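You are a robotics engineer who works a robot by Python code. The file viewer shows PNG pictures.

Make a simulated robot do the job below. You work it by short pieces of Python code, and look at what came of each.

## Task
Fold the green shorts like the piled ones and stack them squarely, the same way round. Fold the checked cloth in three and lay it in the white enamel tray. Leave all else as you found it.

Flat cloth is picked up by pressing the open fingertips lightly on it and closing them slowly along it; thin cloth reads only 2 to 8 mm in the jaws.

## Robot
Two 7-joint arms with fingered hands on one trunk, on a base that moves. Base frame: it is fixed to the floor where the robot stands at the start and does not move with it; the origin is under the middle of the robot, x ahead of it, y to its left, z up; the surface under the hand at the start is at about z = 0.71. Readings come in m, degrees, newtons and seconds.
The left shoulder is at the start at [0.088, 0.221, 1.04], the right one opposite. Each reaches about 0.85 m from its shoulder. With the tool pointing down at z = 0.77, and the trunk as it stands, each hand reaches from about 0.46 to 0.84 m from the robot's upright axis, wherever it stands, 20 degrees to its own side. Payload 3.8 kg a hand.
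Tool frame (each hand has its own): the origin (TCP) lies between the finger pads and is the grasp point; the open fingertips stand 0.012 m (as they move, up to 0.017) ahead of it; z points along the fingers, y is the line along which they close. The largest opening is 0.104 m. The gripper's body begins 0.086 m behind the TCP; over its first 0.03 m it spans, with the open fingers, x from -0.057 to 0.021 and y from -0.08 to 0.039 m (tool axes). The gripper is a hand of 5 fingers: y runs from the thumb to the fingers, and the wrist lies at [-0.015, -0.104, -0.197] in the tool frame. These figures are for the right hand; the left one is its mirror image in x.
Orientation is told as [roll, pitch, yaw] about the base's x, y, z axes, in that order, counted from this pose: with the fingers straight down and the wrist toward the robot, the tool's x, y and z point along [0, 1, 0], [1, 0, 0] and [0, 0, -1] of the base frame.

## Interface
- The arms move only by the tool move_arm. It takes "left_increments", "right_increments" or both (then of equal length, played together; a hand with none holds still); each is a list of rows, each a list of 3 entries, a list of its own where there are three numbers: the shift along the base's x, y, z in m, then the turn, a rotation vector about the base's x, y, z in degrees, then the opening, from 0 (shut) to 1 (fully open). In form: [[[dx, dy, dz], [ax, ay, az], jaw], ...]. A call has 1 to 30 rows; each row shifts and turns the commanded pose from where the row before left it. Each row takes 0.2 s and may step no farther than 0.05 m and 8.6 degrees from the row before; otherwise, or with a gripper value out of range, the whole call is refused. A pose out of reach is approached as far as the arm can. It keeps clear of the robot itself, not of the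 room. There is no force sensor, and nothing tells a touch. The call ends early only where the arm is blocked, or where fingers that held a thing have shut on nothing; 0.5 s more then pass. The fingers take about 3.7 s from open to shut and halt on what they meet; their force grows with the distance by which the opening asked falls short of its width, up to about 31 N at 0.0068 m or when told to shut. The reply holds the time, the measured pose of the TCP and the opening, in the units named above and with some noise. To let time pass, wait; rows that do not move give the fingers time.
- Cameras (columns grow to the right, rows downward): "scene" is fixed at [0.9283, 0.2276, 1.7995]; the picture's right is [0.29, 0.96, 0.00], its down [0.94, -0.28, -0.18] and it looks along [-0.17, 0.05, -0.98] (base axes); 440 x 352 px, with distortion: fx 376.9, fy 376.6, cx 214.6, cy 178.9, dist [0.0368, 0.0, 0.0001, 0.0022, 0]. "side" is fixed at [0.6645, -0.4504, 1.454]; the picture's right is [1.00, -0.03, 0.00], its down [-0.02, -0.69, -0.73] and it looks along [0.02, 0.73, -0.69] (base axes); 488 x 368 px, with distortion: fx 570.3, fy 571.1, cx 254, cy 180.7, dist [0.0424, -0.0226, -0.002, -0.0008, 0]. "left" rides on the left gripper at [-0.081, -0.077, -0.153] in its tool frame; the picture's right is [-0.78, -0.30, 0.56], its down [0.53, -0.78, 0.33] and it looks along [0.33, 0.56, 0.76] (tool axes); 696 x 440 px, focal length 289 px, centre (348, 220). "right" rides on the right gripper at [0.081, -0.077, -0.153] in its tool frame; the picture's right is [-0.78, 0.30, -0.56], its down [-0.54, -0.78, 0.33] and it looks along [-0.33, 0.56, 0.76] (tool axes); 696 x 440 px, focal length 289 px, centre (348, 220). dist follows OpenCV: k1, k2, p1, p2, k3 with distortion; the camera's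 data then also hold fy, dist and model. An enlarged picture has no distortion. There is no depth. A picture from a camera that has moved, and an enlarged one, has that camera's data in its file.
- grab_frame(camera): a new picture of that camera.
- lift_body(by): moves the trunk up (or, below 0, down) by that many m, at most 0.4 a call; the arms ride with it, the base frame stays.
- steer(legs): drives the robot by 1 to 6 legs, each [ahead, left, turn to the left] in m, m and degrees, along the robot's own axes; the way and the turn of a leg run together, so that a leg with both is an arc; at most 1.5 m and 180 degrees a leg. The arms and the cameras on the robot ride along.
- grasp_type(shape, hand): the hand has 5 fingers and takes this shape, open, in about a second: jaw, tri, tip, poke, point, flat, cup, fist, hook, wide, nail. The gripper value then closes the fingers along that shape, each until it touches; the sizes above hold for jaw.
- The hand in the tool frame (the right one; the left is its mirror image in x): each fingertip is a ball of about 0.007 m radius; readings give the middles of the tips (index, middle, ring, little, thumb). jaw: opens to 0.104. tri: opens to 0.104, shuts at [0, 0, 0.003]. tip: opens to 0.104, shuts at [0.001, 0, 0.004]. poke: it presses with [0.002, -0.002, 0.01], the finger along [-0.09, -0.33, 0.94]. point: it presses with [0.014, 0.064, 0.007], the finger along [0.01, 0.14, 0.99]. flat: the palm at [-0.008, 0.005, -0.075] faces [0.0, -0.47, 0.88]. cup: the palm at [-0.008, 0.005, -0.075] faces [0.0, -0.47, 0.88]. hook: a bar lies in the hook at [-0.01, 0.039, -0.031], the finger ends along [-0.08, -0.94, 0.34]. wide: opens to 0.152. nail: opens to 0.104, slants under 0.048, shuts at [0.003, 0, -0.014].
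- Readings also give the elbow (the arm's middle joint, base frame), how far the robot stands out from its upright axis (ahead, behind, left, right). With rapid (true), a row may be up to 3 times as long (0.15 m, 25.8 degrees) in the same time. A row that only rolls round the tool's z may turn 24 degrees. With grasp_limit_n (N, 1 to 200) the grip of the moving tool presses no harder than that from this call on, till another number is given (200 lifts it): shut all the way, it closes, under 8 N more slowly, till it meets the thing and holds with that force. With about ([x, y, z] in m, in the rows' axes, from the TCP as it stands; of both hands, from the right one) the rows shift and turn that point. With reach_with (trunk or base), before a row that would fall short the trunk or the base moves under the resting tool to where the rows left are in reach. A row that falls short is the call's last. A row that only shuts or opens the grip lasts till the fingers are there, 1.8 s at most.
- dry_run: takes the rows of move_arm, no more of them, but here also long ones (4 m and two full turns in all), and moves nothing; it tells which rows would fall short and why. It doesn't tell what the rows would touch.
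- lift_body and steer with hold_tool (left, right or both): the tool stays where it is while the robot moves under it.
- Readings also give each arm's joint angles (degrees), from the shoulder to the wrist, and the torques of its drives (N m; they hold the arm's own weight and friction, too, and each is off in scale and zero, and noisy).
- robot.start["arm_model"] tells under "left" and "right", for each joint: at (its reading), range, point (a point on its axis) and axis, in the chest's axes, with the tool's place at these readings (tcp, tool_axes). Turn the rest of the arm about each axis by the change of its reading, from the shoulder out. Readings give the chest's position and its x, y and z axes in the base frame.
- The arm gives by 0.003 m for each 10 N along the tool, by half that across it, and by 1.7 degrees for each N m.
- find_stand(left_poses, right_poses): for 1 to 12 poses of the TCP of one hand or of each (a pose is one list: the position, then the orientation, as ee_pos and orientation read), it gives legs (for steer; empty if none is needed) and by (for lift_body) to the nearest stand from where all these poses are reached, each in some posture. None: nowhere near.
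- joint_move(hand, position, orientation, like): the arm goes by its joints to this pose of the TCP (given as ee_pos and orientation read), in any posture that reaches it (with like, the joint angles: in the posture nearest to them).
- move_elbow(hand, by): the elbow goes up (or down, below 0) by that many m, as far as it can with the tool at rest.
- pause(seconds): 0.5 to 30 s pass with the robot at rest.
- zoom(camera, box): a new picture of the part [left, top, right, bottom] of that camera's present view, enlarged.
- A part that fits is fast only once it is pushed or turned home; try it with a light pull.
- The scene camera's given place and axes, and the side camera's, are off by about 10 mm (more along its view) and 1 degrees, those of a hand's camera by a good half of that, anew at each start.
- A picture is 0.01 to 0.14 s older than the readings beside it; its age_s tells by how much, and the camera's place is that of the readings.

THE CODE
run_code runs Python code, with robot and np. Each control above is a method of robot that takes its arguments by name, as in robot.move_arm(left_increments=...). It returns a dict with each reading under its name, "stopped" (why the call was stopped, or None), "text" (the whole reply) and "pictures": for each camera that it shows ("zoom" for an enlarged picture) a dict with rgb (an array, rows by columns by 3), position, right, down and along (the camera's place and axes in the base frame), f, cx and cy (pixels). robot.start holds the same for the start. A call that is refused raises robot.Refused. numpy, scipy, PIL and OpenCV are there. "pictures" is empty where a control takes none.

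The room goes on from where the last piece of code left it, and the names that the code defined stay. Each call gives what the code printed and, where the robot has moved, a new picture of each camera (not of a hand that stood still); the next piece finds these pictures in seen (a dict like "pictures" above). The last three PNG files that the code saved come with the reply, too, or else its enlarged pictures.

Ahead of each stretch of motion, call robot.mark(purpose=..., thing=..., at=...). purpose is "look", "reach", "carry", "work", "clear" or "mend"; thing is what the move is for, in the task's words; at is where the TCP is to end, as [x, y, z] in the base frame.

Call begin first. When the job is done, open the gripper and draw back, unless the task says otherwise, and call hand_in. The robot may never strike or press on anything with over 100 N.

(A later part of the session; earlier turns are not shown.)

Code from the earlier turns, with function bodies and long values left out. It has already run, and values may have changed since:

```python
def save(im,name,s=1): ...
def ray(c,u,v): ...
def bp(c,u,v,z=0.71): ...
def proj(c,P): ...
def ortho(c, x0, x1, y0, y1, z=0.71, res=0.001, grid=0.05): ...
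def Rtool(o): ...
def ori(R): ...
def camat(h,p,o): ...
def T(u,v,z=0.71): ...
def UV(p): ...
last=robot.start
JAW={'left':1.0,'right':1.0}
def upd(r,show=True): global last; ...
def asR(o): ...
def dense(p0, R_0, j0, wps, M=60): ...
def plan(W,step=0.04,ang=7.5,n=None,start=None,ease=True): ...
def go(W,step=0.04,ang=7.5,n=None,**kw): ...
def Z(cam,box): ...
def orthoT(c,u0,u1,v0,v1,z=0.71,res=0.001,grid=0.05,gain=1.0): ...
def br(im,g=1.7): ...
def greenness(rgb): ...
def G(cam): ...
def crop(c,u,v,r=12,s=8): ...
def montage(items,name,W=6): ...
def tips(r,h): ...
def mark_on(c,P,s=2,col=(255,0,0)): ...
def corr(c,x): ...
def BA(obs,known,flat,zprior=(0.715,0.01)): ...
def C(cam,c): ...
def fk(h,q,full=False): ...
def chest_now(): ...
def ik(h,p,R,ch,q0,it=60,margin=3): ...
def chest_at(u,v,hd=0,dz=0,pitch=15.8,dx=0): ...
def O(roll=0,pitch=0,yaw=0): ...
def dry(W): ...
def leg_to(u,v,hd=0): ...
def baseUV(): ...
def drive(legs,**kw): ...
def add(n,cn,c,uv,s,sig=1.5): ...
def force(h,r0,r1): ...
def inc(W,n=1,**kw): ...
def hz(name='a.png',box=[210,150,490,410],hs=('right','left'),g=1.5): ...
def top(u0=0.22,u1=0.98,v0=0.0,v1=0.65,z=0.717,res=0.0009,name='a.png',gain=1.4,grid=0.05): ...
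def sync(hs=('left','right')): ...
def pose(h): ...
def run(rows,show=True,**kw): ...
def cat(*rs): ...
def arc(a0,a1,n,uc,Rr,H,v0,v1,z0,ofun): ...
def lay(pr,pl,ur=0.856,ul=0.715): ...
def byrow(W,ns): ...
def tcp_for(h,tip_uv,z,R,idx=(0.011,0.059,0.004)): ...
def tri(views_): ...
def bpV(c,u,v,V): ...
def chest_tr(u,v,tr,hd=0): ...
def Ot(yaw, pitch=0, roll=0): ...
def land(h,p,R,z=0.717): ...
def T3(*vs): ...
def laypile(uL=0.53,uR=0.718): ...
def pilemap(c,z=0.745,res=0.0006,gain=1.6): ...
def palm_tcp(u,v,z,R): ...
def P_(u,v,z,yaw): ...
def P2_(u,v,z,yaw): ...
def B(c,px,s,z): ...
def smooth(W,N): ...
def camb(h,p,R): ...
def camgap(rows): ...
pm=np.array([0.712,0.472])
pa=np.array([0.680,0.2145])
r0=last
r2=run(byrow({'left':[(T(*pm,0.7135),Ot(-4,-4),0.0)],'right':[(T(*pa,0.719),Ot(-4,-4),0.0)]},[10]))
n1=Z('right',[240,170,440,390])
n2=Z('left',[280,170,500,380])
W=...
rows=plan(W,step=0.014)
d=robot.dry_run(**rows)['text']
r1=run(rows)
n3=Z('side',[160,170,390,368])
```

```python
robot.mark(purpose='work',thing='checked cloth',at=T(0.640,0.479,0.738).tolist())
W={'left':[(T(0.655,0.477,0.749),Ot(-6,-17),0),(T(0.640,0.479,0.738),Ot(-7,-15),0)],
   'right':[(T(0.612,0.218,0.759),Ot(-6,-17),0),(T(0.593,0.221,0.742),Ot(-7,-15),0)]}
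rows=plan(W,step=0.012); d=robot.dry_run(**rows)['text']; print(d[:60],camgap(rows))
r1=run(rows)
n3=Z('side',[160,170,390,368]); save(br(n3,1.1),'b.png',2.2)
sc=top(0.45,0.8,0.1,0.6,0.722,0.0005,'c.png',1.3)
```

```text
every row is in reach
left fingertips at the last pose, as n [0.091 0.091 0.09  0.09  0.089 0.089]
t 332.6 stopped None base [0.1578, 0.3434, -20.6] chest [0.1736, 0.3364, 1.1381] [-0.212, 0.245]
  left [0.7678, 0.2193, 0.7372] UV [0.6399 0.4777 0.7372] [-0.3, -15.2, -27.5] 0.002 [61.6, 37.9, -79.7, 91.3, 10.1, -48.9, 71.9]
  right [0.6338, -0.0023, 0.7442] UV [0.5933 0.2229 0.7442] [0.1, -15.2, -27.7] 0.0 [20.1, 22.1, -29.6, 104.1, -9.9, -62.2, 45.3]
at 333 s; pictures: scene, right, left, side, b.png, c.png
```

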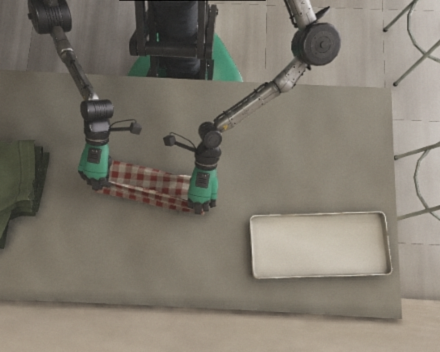

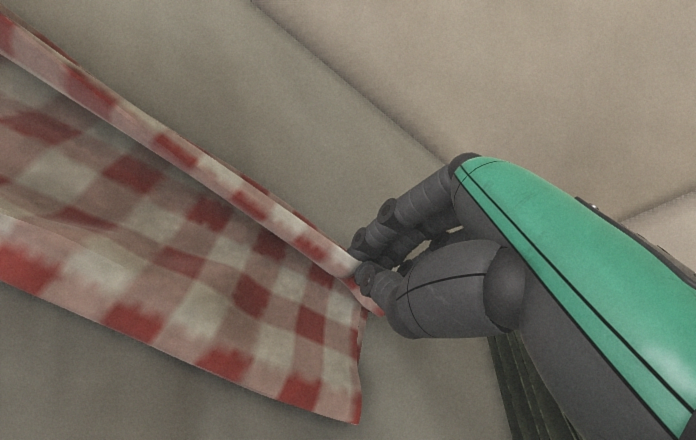

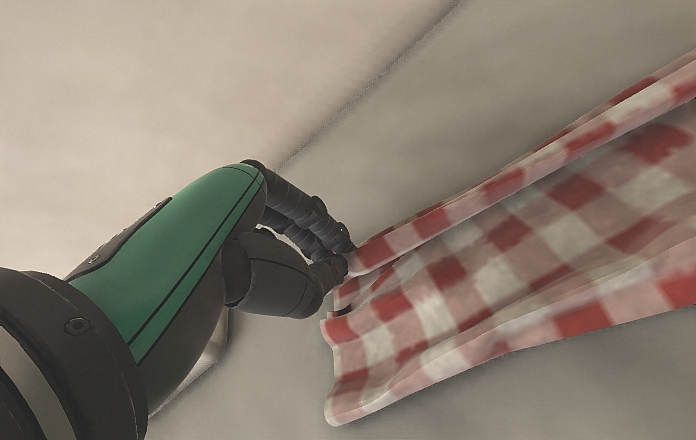

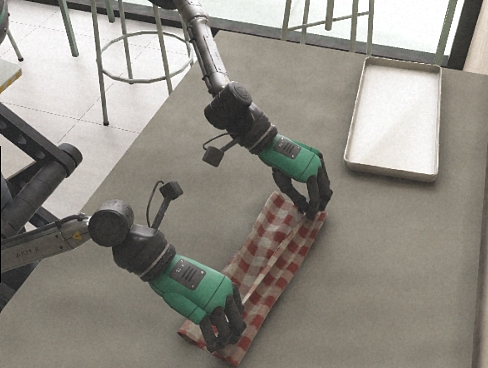

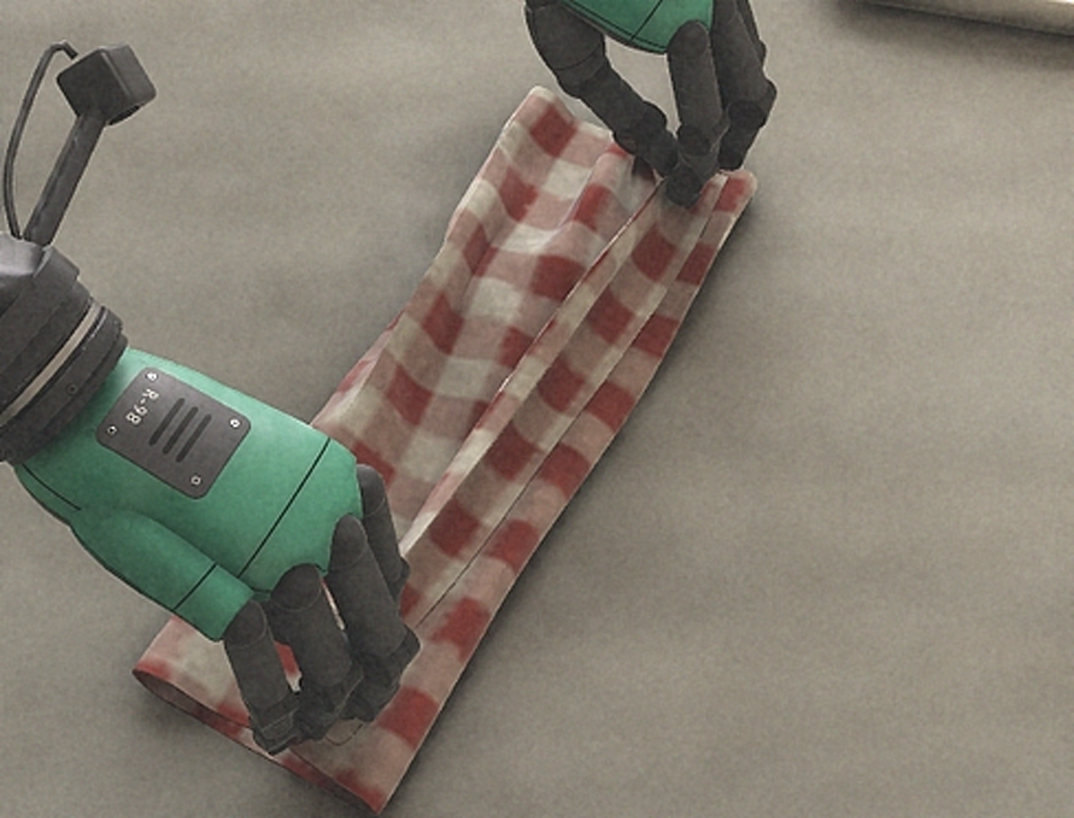

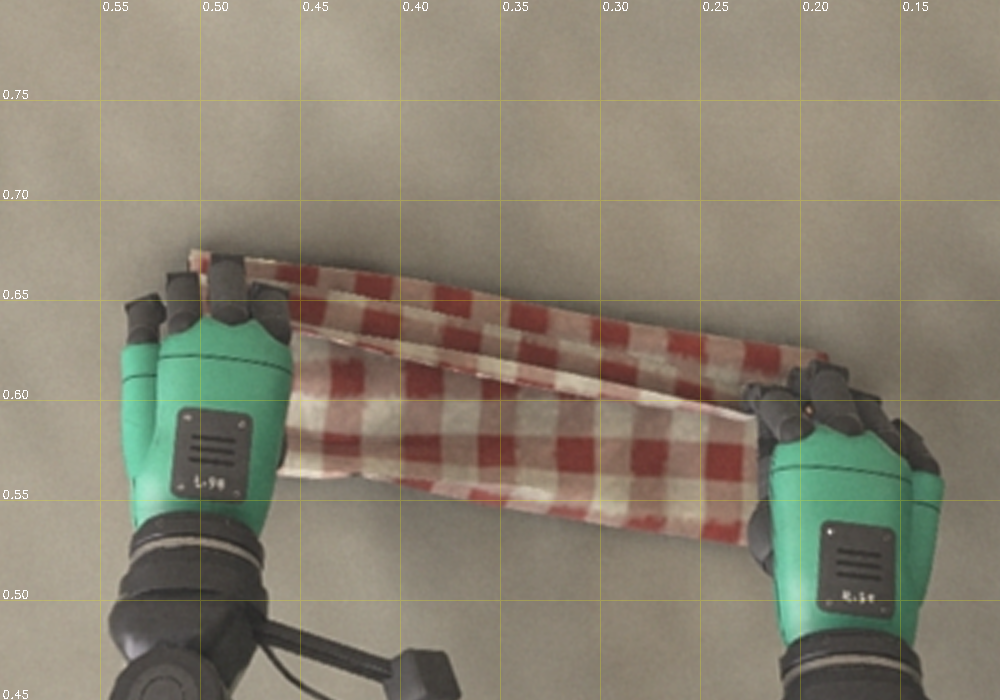

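```python
robot.mark(purpose='clear',thing='checked cloth',at=T(0.640,0.479,0.765).tolist())
W={'left':[(T(0.622,0.481,0.737),Ot(-7,-8),0.36),(T(0.632,0.480,0.768),Ot(-8,-4),0.36)],
   'right':[(T(0.576,0.223,0.741),Ot(-7,-8),0.36),(T(0.586,0.222,0.772),Ot(-8,-4),0.36)]}
rows=byrow(W,[7,4]); d=robot.dry_run(**rows)['text']; print(d[:60],camgap(rows))
r1=run(rows)
n3=Z('side',[160,170,390,368]); save(br(n3,1.1),'b.png',2.2)
sc=top(0.45,0.8,0.1,0.6,0.722,0.0005,'c.png',1.3)
```

```text
every row is in reach
left fingertips at the last pose, as n [0.089 0.089 0.089 0.089 0.089 0.089 0.089 0.089 0.089 0.089 0.089]
t 335.3 stopped None base [0.1578, 0.3434, -20.6] chest [0.1734, 0.3365, 1.1383] [-0.212, 0.245]
  left [0.7614, 0.2248, 0.7677] UV [0.6319 0.4805 0.7677] [0.1, -4.3, -28.8] 0.037 [69.5, 38.1, -80.2, 91.6, 32.0, -55.6, 58.4]
  right [0.6262, -0.0007, 0.7742] UV [0.5856 0.2217 0.7742] [-0.2, -4.1, -28.8] 0.0335 [26.7, 20.3, -27.1, 105.0, 1.6, -78.0, 38.3]
at 335 s; pictures: scene, right, left, side, b.png, c.png
```

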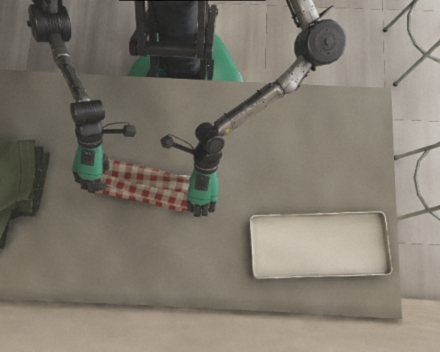

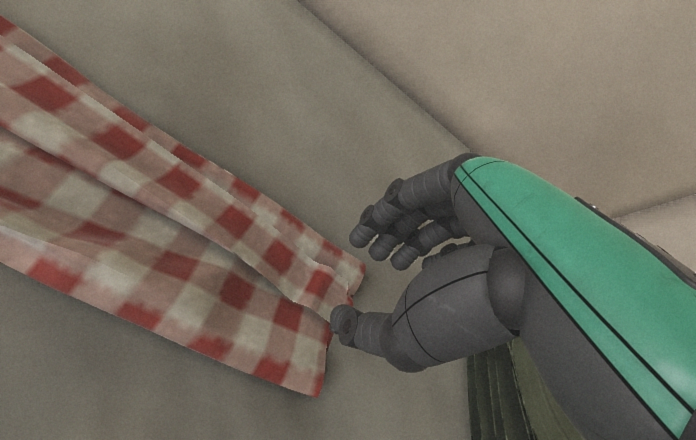

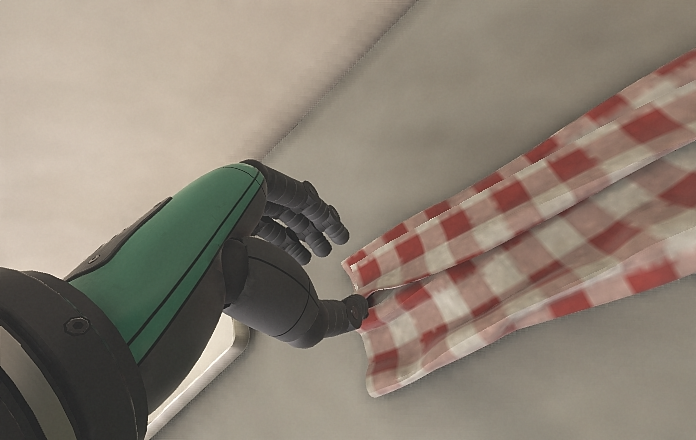

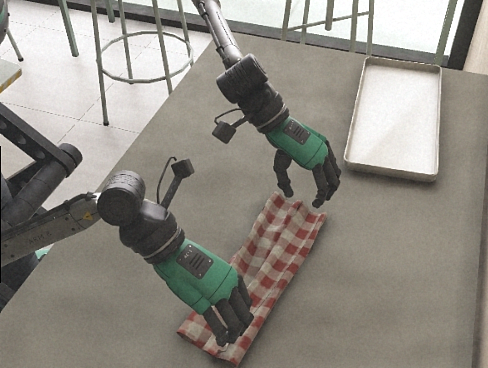

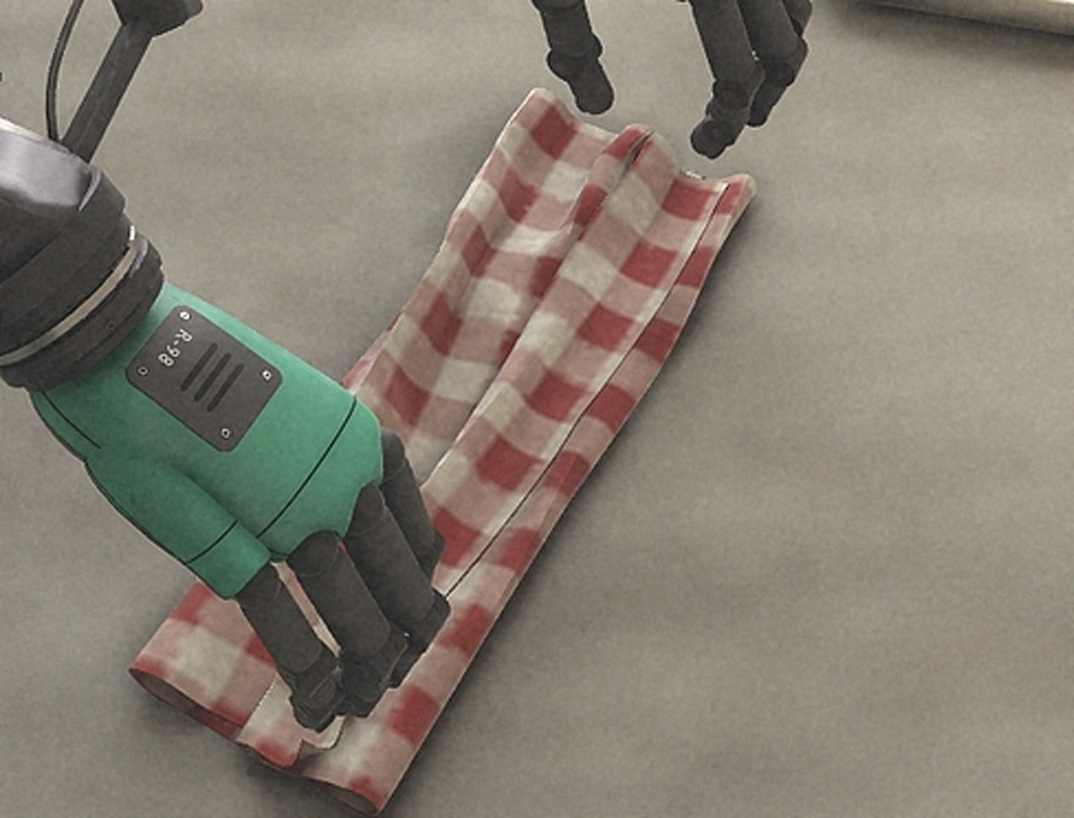

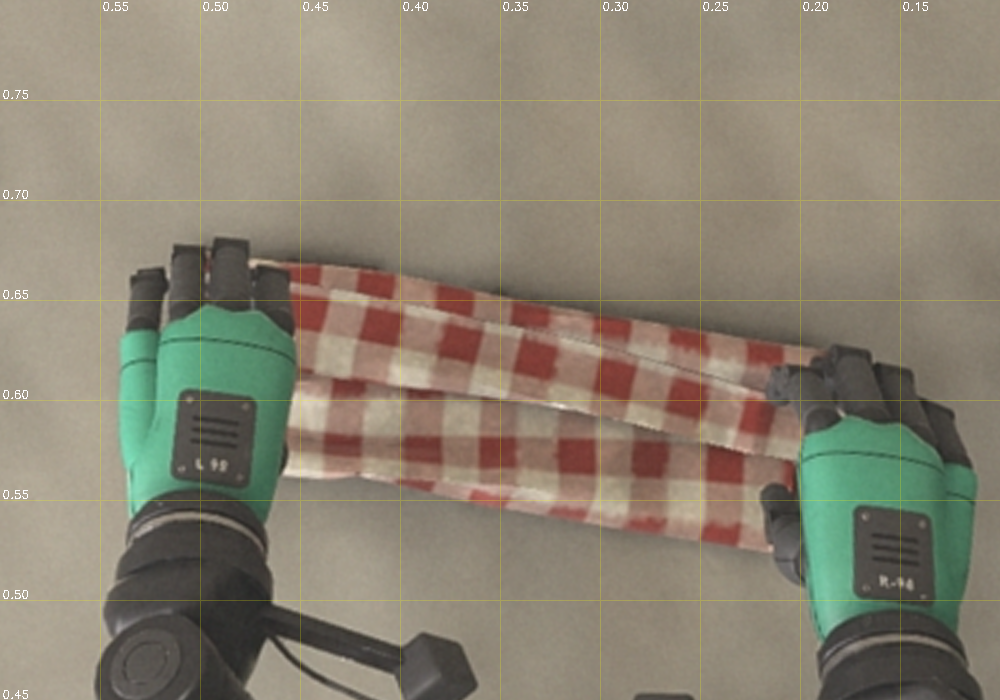

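```python
n2=Z('left',[330,170,520,400]); save(br(n2,1.2),'a.png',1.6)
n1=Z('right',[200,170,390,400]); save(br(n1,1.4),'b.png',1.6)
c1=C('right',n1); c2=C('left',n2)
save(orthoT(C('left',seen['left']),0.53,0.70,0.36,0.54,z=0.722,res=0.0003,grid=0.02,gain=1.1),'a.png')
save(orthoT(C('right',seen['right']),0.50,0.67,0.16,0.34,z=0.722,res=0.0003,grid=0.02,gain=1.4),'b.png')
```

```text
at 335 s; pictures: a.png, b.png
```

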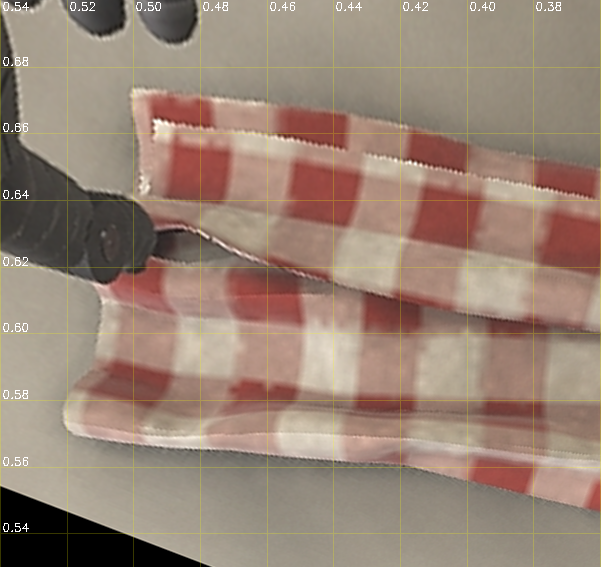

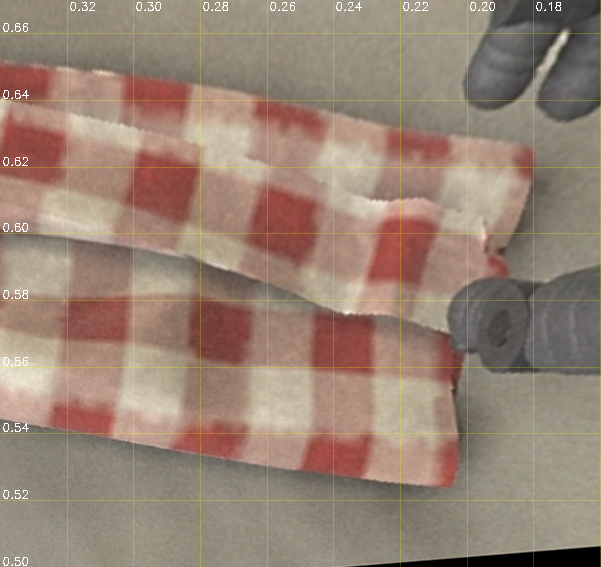

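```python
ca=np.radians(-9); eu=np.array([np.cos(ca),np.sin(ca)])
fl=np.array([0.666,0.4585]); frr=np.array([0.6225,0.2285])   # finger line centres
def sw(f,j): return f-eu*(0.0075+0.052*j)
robot.mark(purpose='work',thing='checked cloth',at=T(*sw(fl,0.74),0.72).tolist())
r0=last
W={'left':[(T(*sw(fl,0.04),0.742),Ot(-9,-9),0.04),(T(*sw(fl,0.04),0.7205),Ot(-9,-9),0.04),(T(*sw(fl,0.16),0.7175),Ot(-9,-4),0.16)],
   'right':[(T(*sw(frr,0.05),0.748),Ot(-9,-6),0.05),(T(*sw(frr,0.05),0.726),Ot(-9,-6),0.05),(T(*sw(frr,0.16),0.723),Ot(-9,-4),0.16)]}
rows=byrow(W,[6,3,3]); d=robot.dry_run(**rows)['text']; print(d[:60],camgap(rows))
r1=run(rows)
for h in('left','right'): print(h,force(h,r0,r1)[0].round(1),np.round([UV(p) for p in tips(r1,h)],4))
n1=Z('right',[220,170,440,390]); save(br(n1,1.4),'a.png',1.3)
n2=Z('left',[280,170,500,380]); save(br(n2,1.2),'b.png',1.4)
```

```text
every row is in reach
left fingertips at the last pose, as n [0.084 0.079 0.074 0.07  0.065 0.061 0.061 0.061 0.061 0.061 0.061 0.061]
t 338.2 stopped None base [0.1578, 0.3433, -20.6] chest [0.172, 0.337, 1.1388] [-0.212, 0.245]
  left [0.772, 0.1992, 0.7215] UV [0.6509 0.4604 0.7215] [-0.1, -4.3, -29.9] 0.0192 [67.7, 30.3, -82.4, 79.0, 30.1, -48.7, 57.7]
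  right [0.6483, 0.0007, 0.7284] UV [0.6058 0.2309 0.7284] [-0.1, -4.4, -29.7] 0.0187 [28.3, 17.6, -29.9, 94.2, -1.5, -70.1, 41.1]
left [ 3.  -1.5  4.8] [[0.6651 0.4524 0.7181]
 [0.6679 0.4688 0.719 ]
 [0.6707 0.4849 0.7227]
 [0.6738 0.5    0.7348]
 [0.6354 0.4635 0.7189]]
right [-0.5  0.5  3.9] [[0.6231 0.2343 0.7249]
 [0.6192 0.2171 0.7263]
 [0.6181 0.2016 0.7288]
 [0.616  0.1866 0.742 ]
 [0.5892 0.233  0.7238]]
at 338 s; pictures: scene, right, left, side, a.png, b.png
```

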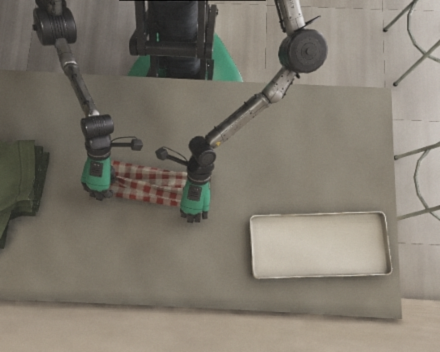

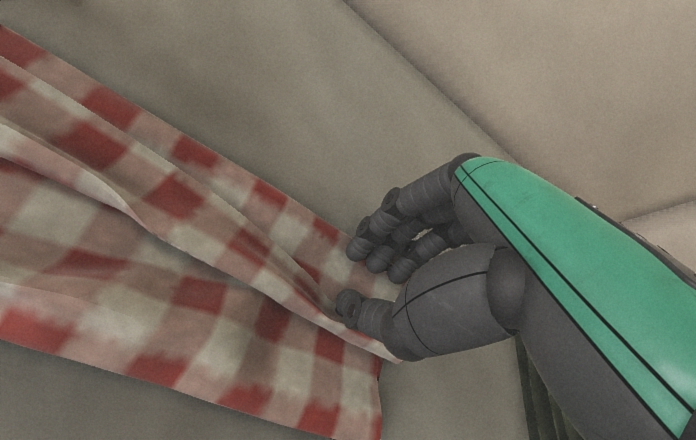

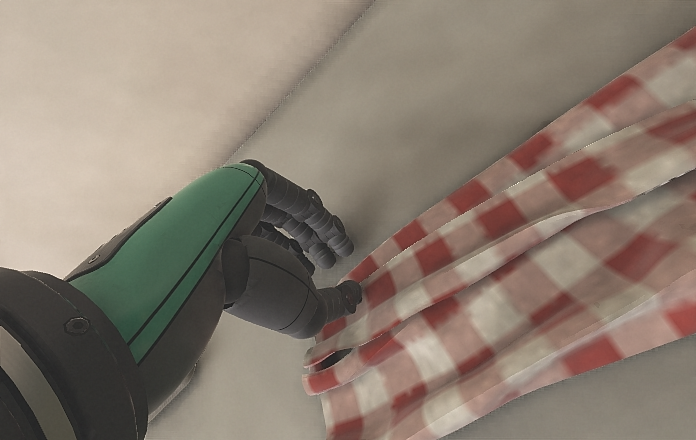

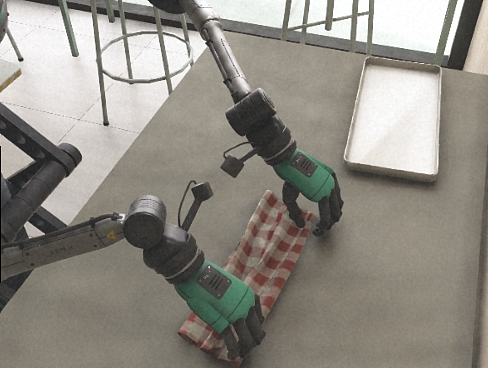

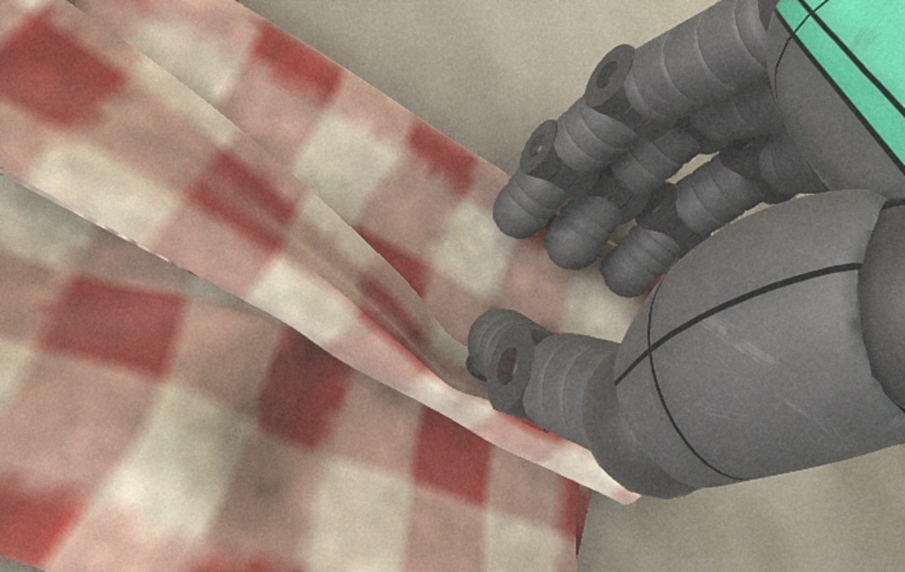

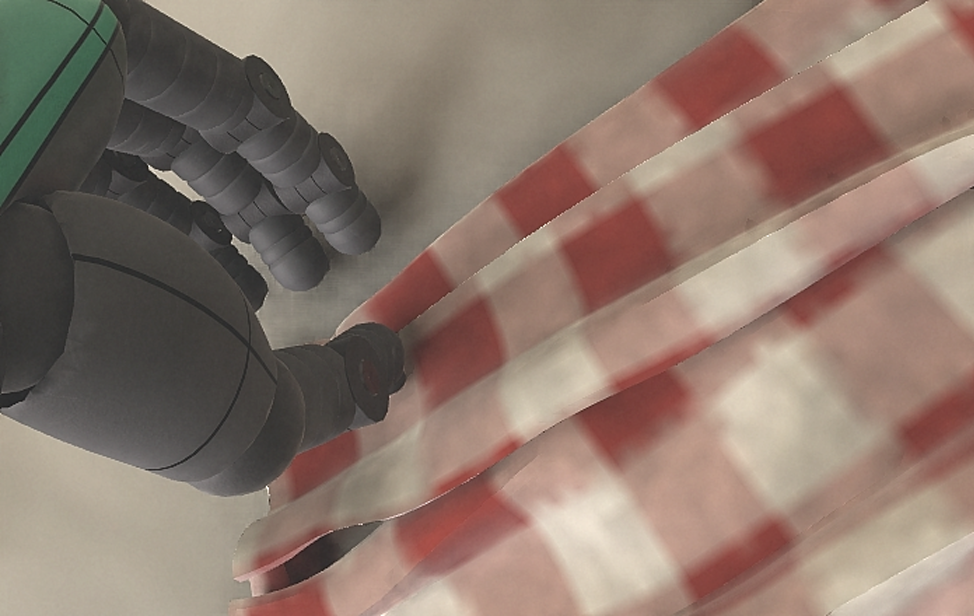

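```python
n2=Z('left',[300,200,460,400]); c2=C('left',n2)
save(orthoT(c2,0.56,0.68,0.40,0.52,z=0.719,res=0.00015,grid=0.01,gain=1.1),'a.png')
n3=Z('side',[250,180,340,260]); save(br(n3,1.1),'b.png',2)
```

```text
at 338 s; pictures: a.png, b.png
```

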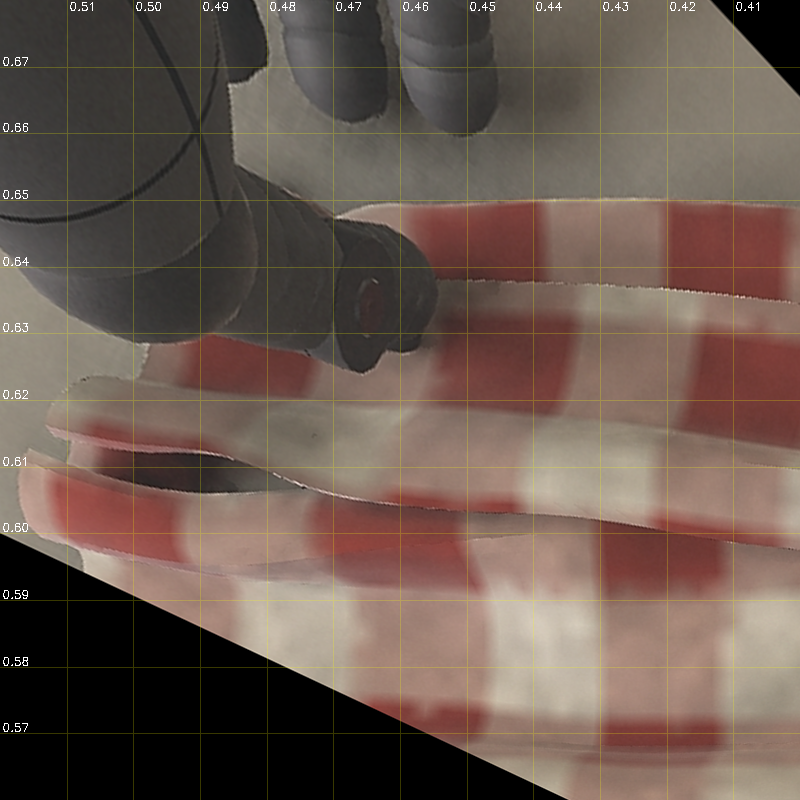

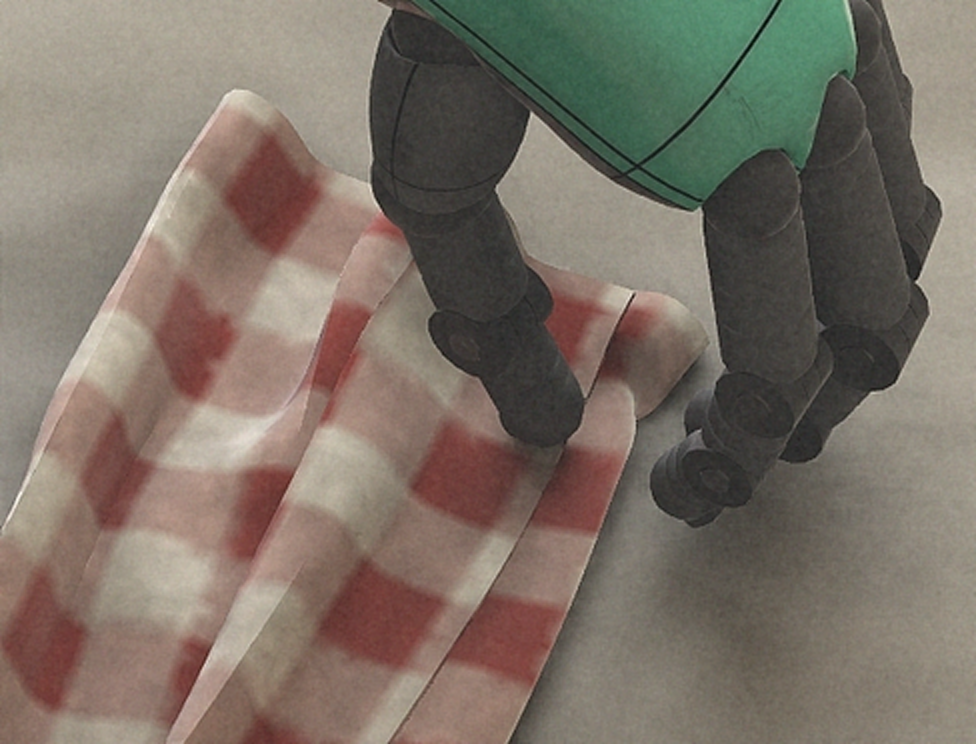

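```python
robot.mark(purpose='work',thing='checked cloth',at=T(0.637,0.454,0.717).tolist())
W={'left':[(T(0.649,0.459,0.737),Ot(-7,-3),0.14),(T(0.637,0.454,0.737),Ot(-3,0),0.04),(T(0.637,0.454,0.7165),Ot(-3,0),0.04)]}
rows=byrow(W,[2,3,3]); print(camgap(rows))
r1=run(rows)
print(force('left',r0,r1)[0].round(1),np.round([UV(p) for p in tips(r1,'left')],4))
n2=Z('left',[300,200,460,400]); save(br(n2,1.2),'a.png',1.4)
n3=Z('side',[250,180,340,260]); save(br(n3,1.1),'b.png',2)
```

```text
[0.058 0.058 0.055 0.052 0.05  0.047 0.046 0.045]
t 340.0 stopped stopped in row 5 (right hand): the held thing left the tool; the commanded pose is now the measured one base [0.1578, 0.3434, -20.6] chest [0.173, 0.3366, 1.1385] [-0.212, 0.245]
  left [0.7603, 0.1988, 0.7368] UV [0.6402 0.4558 0.7368] [0.3, -1.2, -25.0] 0.0055 [68.7, 29.7, -81.0, 81.9, 31.4, -57.4, 60.8]
  right [0.6486, 0.0009, 0.7279] UV [0.606  0.2312 0.7279] [-0.2, -4.2, -29.7] 0.019 [28.3, 17.6, -29.9, 94.3, -1.5, -70.2, 41.1]
time: 340.0
left_ee_pos: [0.7603, 0.1988, 0.7368]
left_orientation: [0.3, -1.2, -25.0]
left_gripper_width: 0.0055
left_shape: jaw
left_fingertips: [[-0.0021, 0.0092, 0.0033], [0.0106, 0.0052, 0.0015], [0.0279, 0.0099, 0.0004], [0.0422, 0.0116, -0.0119], [0.0004, 0.0032, -0.0034]]
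left_joint angles: [68.7, 29.7, -81.0, 81.9, 31.4, -57.4, 60.8]
left_joint torques: [15.34, 0.94, 8.03, 2.79, -0.53, 0.44, 0.0]
left_elbow: [0.5498, 0.5569, 1.0011]
right_ee_pos: [0.6486, 0.0009, 0.7279]
right_orientation: [-0.2, -4.2, -29.7]
right_gripper_width: 0.019
right_shape: jaw
right_fingertips: [[0.0061, 0.017, 0.0046], [-0.011, 0.0173, 0.0037], [-0.027, 0.0167, 0.0009], [-0.0422, 0.0179, -0.0122], [-0.0005
[ 0.   0.1 -0. ] [[0.6492 0.4531 0.7337]
 [0.6461 0.466  0.7355]
 [0.6521 0.4829 0.7368]
 [0.6546 0.497  0.7492]
 [0.6433 0.456  0.7403]]
at 340 s; pictures: scene, left, side, a.png, b.png
```

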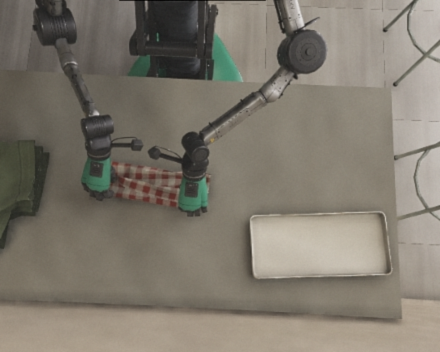

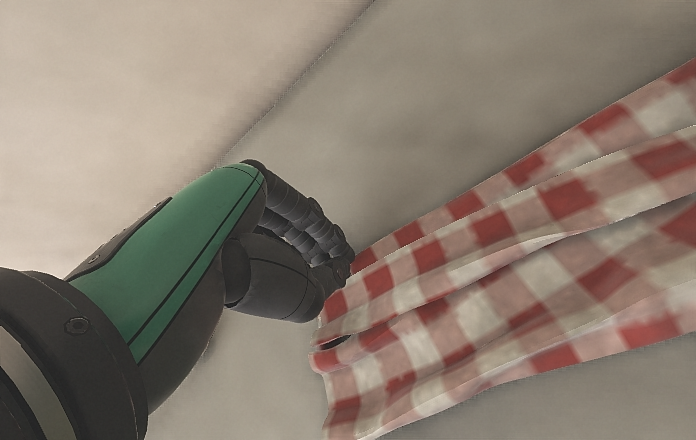

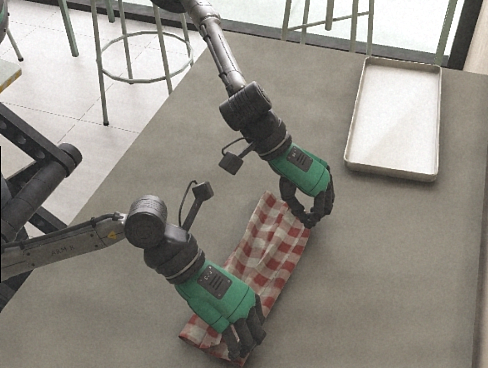

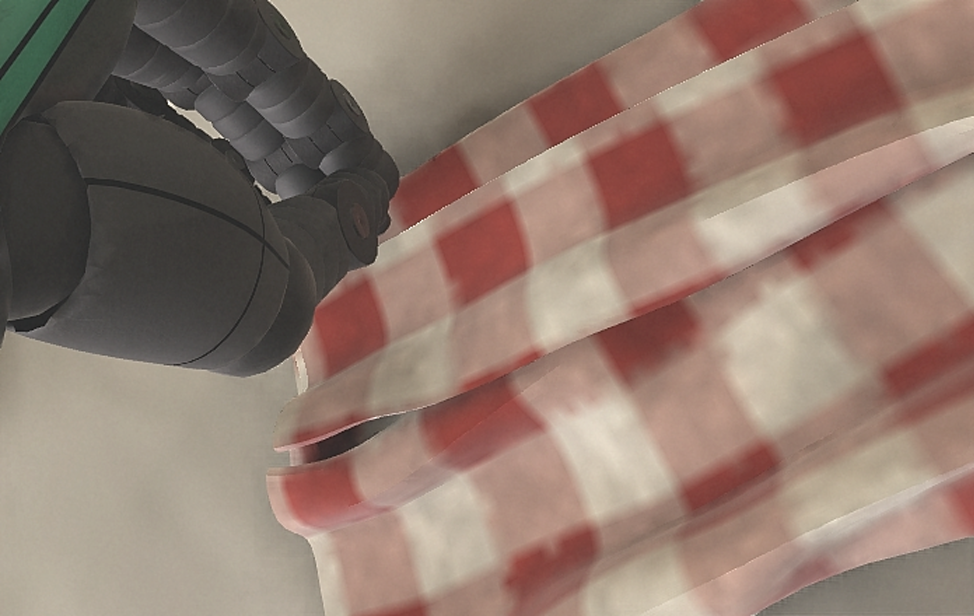

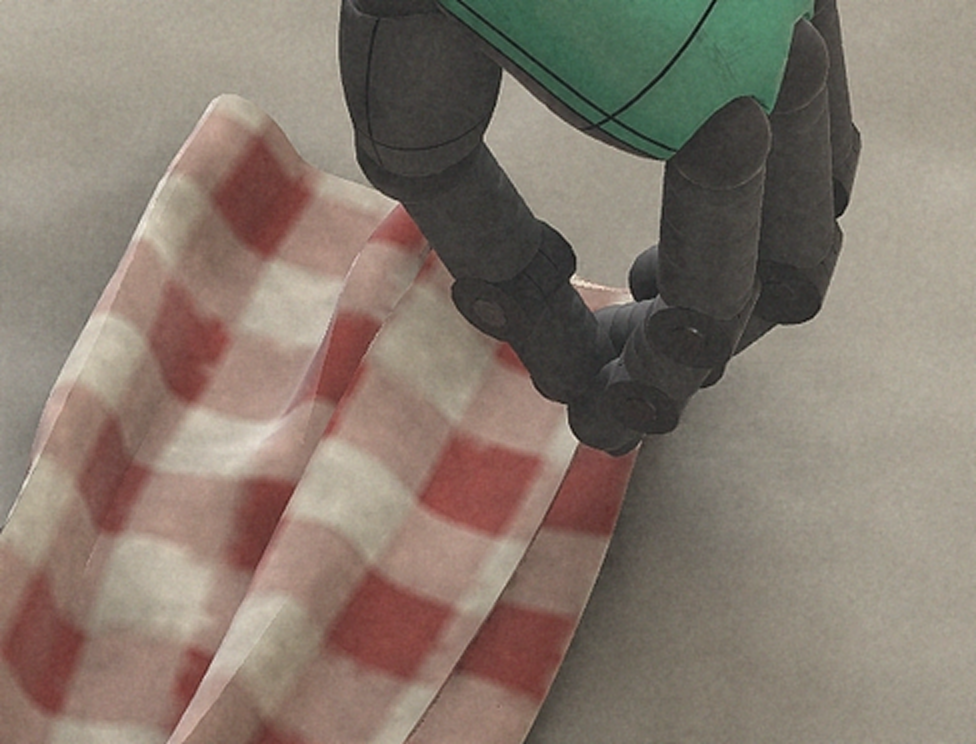

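```python
print(r1['text'][700:1800])
sync()
c2=C('left',n2)
save(orthoT(c2,0.56,0.68,0.40,0.52,z=0.721,res=0.00015,grid=0.01,gain=1.1),'a.png')
n1=Z('right',[220,170,440,390]); save(br(n1,1.4),'b.png',1.3)
print(JAW)
```

```text
, -0.017, 0.0033]]
right_joint angles: [28.3, 17.6, -29.9, 94.3, -1.5, -70.2, 41.1]
right_joint torques: [10.52, 0.66, 3.26, 5.32, -0.28, 0.38, -0.03]
right_elbow: [0.2151, 0.0048, 0.8742]
left joints allow a turn about the tool's z of: [90.0, -90.0]
trunk travel left (down, up): [-0.212, 0.245]
robot x, y, heading: [0.1578, 0.3434, -20.6]
stands out: [0.66, 0.35, 0.41, 0.37]
chest position: [0.173, 0.3366, 1.1385]
chest axes: [[0.9227, -0.3522, -0.1567], [0.3566, 0.9342, 0.0], [0.1464, -0.0559, 0.9876]]
stopped in row 5 (right hand): the held thing left the tool; the commanded pose is now the measured one
{'left': 0.04, 'right': 0.16}
at 340 s; pictures: a.png, b.png
```

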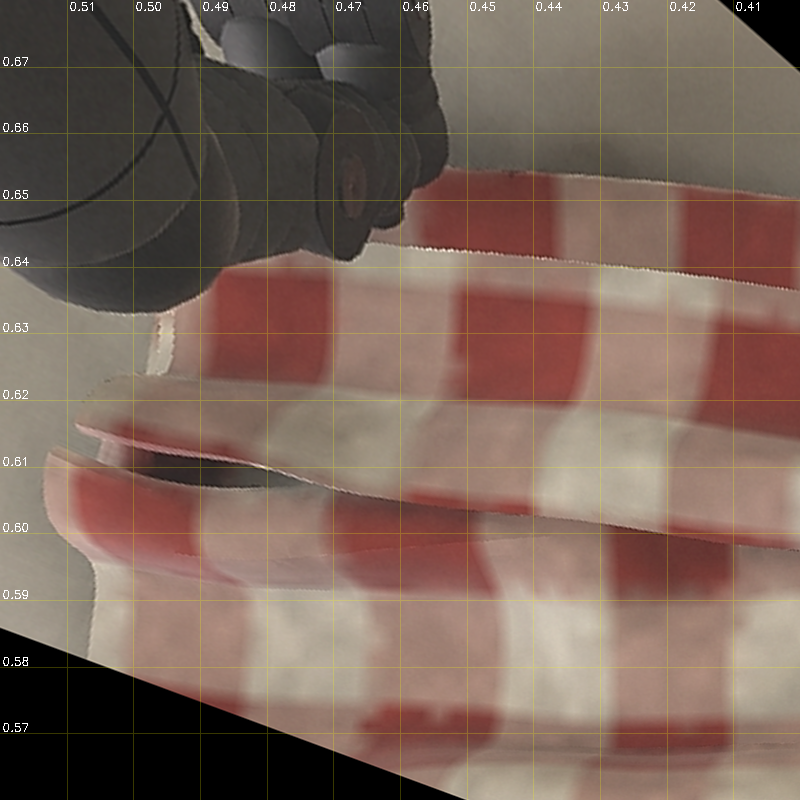

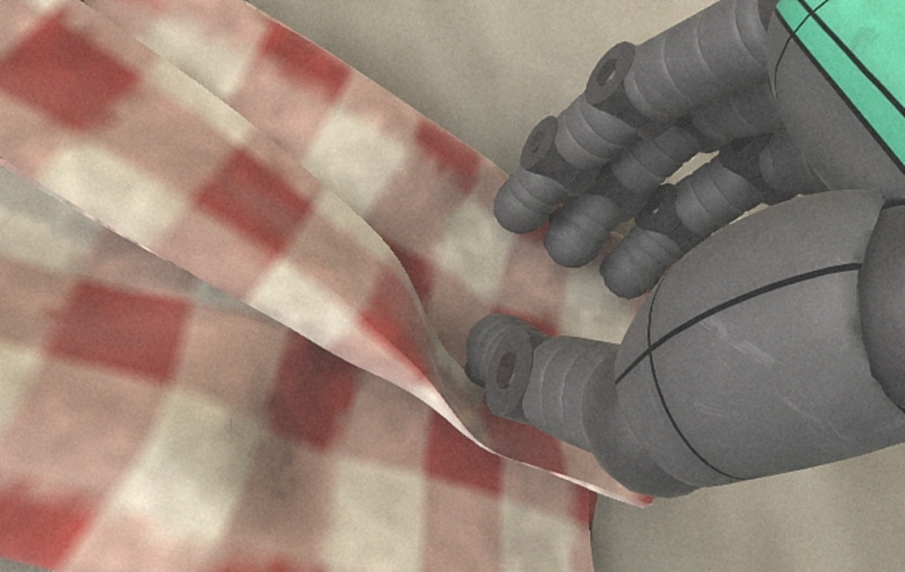

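```python
ca=np.radians(-4); eul=np.array([np.cos(ca),np.sin(ca)])
fl=np.array([0.6505,0.454])
def swl(j): return fl-eul*(0.0075+0.052*j)
W={'left':[(T(*swl(0.08),0.734),Ot(-4,0),0.08),(T(*swl(0.08),0.7165),Ot(-4,0),0.08)],
   'right':[(T(*sw(frr,0.16),0.7255),Ot(-9,-2),0.16),(T(*sw(frr,0.16),0.7245),Ot(-9,0),0.16)]}
rows=byrow(W,[2,3]); print(camgap(rows))
r1=run(rows)
for h in('left','right'): print(h,force(h,r0,r1)[0].round(1),np.round([UV(p) for p in tips(r1,h)],4))
n2=Z('left',[300,200,460,400]); save(br(n2,1.2),'a.png',1.4)
n3=Z('side',[250,180,340,260]); save(br(n3,1.1),'b.png',2)
```

```text
[0.048 0.047 0.046 0.045 0.046]
t 341.8 stopped None base [0.1578, 0.3434, -20.6] chest [0.1715, 0.3373, 1.1389] [-0.212, 0.245]
  left [0.7583, 0.1983, 0.7211] UV [0.6385 0.4547 0.7211] [0.0, 0.0, -25.0] 0.0095 [67.6, 28.2, -81.0, 78.9, 32.0, -56.0, 59.8]
  right [0.6502, 0.0004, 0.7275] UV [0.6077 0.2313 0.7275] [0.3, -0.5, -29.7] 0.017 [30.7, 16.5, -29.0, 91.5, 2.1, -72.6, 38.9]
left [0.3 0.9 6.1] [[0.6495 0.4476 0.7177]
 [0.6497 0.4647 0.7165]
 [0.653  0.4817 0.7208]
 [0.6546 0.4963 0.7329]
 [0.6272 0.457  0.7182]]
right [ 1.5 -1.9  3.2] [[0.6241 0.2353 0.7238]
 [0.6203 0.2176 0.7242]
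 [0.62   0.202  0.7266]
 [0.6187 0.1868 0.7396]
 [0.5908 0.2334 0.724 ]]
at 342 s; pictures: scene, right, left, side, a.png, b.png
```

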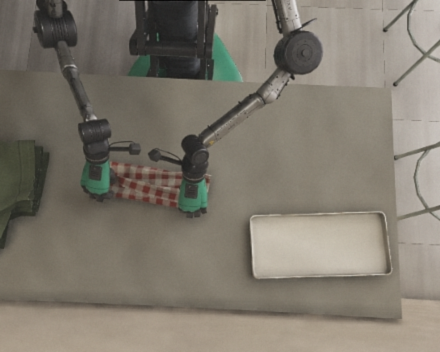

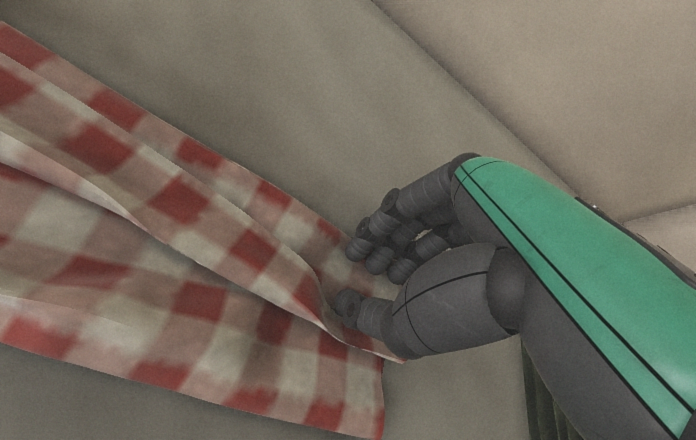

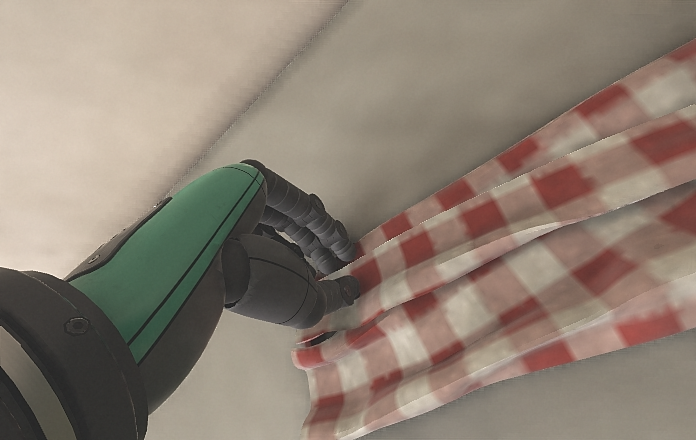

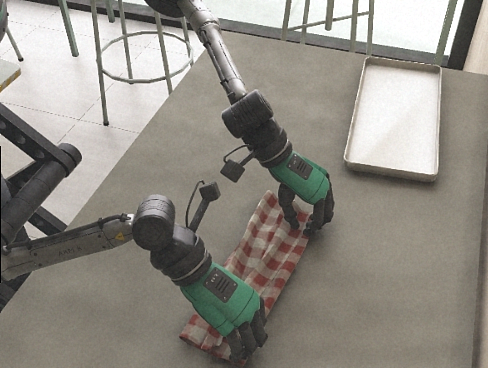

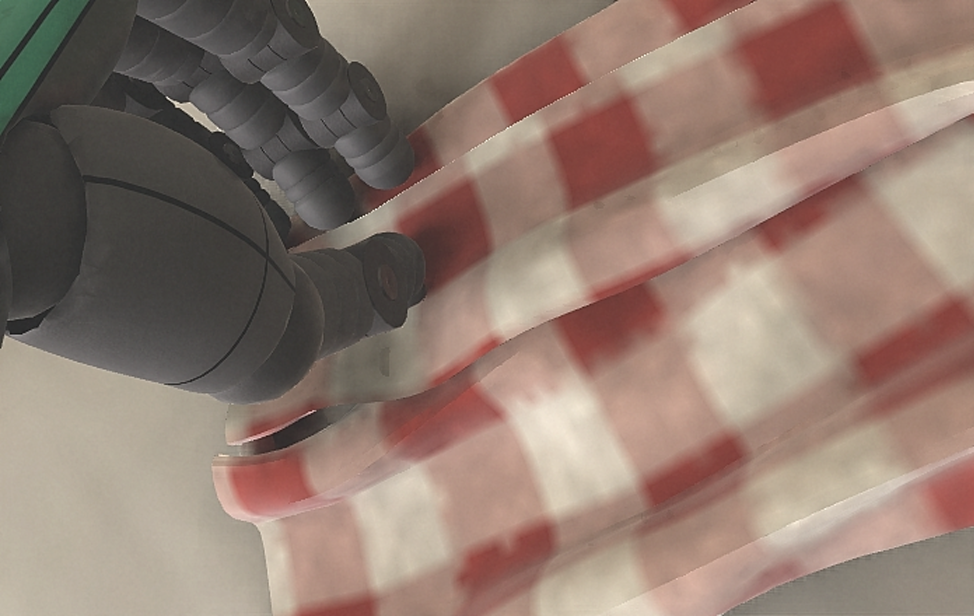

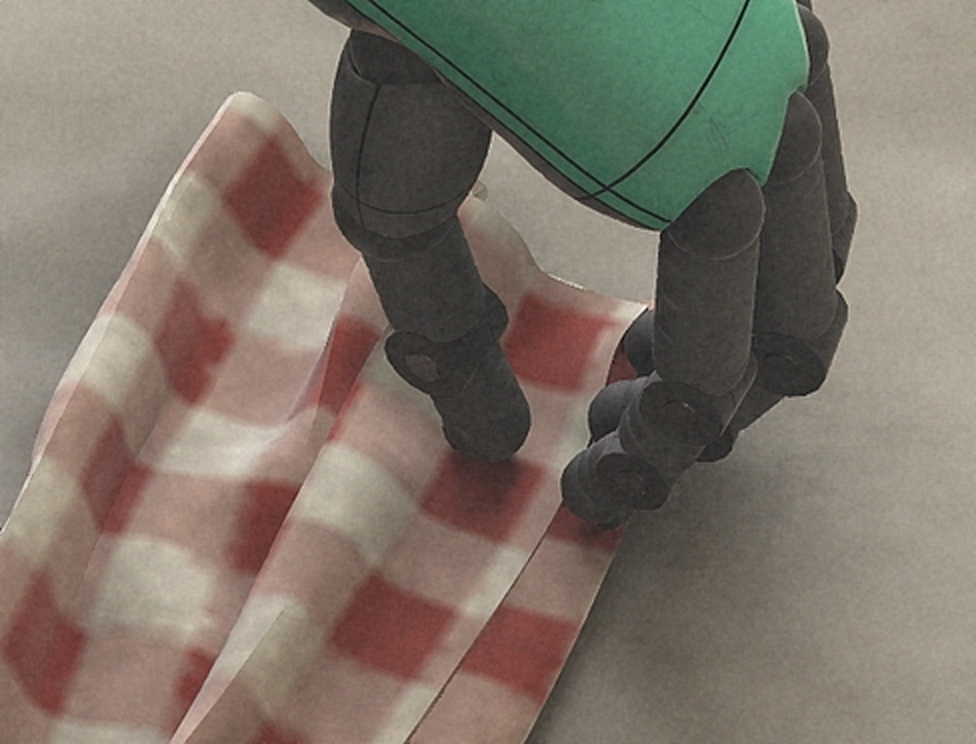

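```python
W={'left':[(T(*swl(0.16),0.716),Ot(-4,-2),0.16),(T(*swl(0.70),0.7165),Ot(-4,-0.5),0.70)],
   'right':[(T(*sw(frr,0.23),0.724),Ot(-9,1),0.23),(T(*sw(frr,0.63),0.7245),Ot(-9,1.5),0.63)]}
rows=byrow(W,[2,11]); print(camgap(rows))
r2=run(rows)
for h in('left','right'): print(h,force(h,r0,r2)[0].round(1),np.round([UV(p) for p in tips(r2,h)],4))
n3=Z('side',[160,170,390,368]); save(br(n3,1.1),'b.png',2.2)
sc=top(0.45,0.8,0.1,0.6,0.722,0.0005,'c.png',1.3)
```

```text
[0.046 0.046 0.046 0.046 0.045 0.045 0.045 0.045 0.045 0.045 0.045 0.044 0.044]
t 345.2 stopped None base [0.1578, 0.3433, -20.6] chest [0.172, 0.3369, 1.1388] [-0.212, 0.245]
  left [0.73, 0.2101, 0.7208] UV [0.6078 0.4556 0.7208] [-0.2, -0.4, -24.4] 0.0765 [65.1, 32.3, -80.8, 87.7, 28.0, -59.2, 64.6]
  right [0.6294, 0.0129, 0.7273] UV [0.5838 0.2356 0.7273] [0.2, 0.5, -29.5] 0.0675 [27.5, 17.5, -29.2, 96.6, 1.8, -75.3, 39.6]
left [ 0.8 -2.5  7.5] [[0.6506 0.4464 0.7167]
 [0.6514 0.4636 0.7172]
 [0.6532 0.4793 0.7209]
 [0.6553 0.4947 0.734 ]
 [0.5601 0.4583 0.7173]]
right [1.2 1.3 5.8] [[0.6264 0.2364 0.7234]
 [0.6246 0.2183 0.7233]
 [0.6198 0.2014 0.7269]
 [0.6191 0.187  0.7384]
 [0.5439 0.2413 0.7245]]
at 345 s; pictures: scene, right, left, side, b.png, c.png
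```

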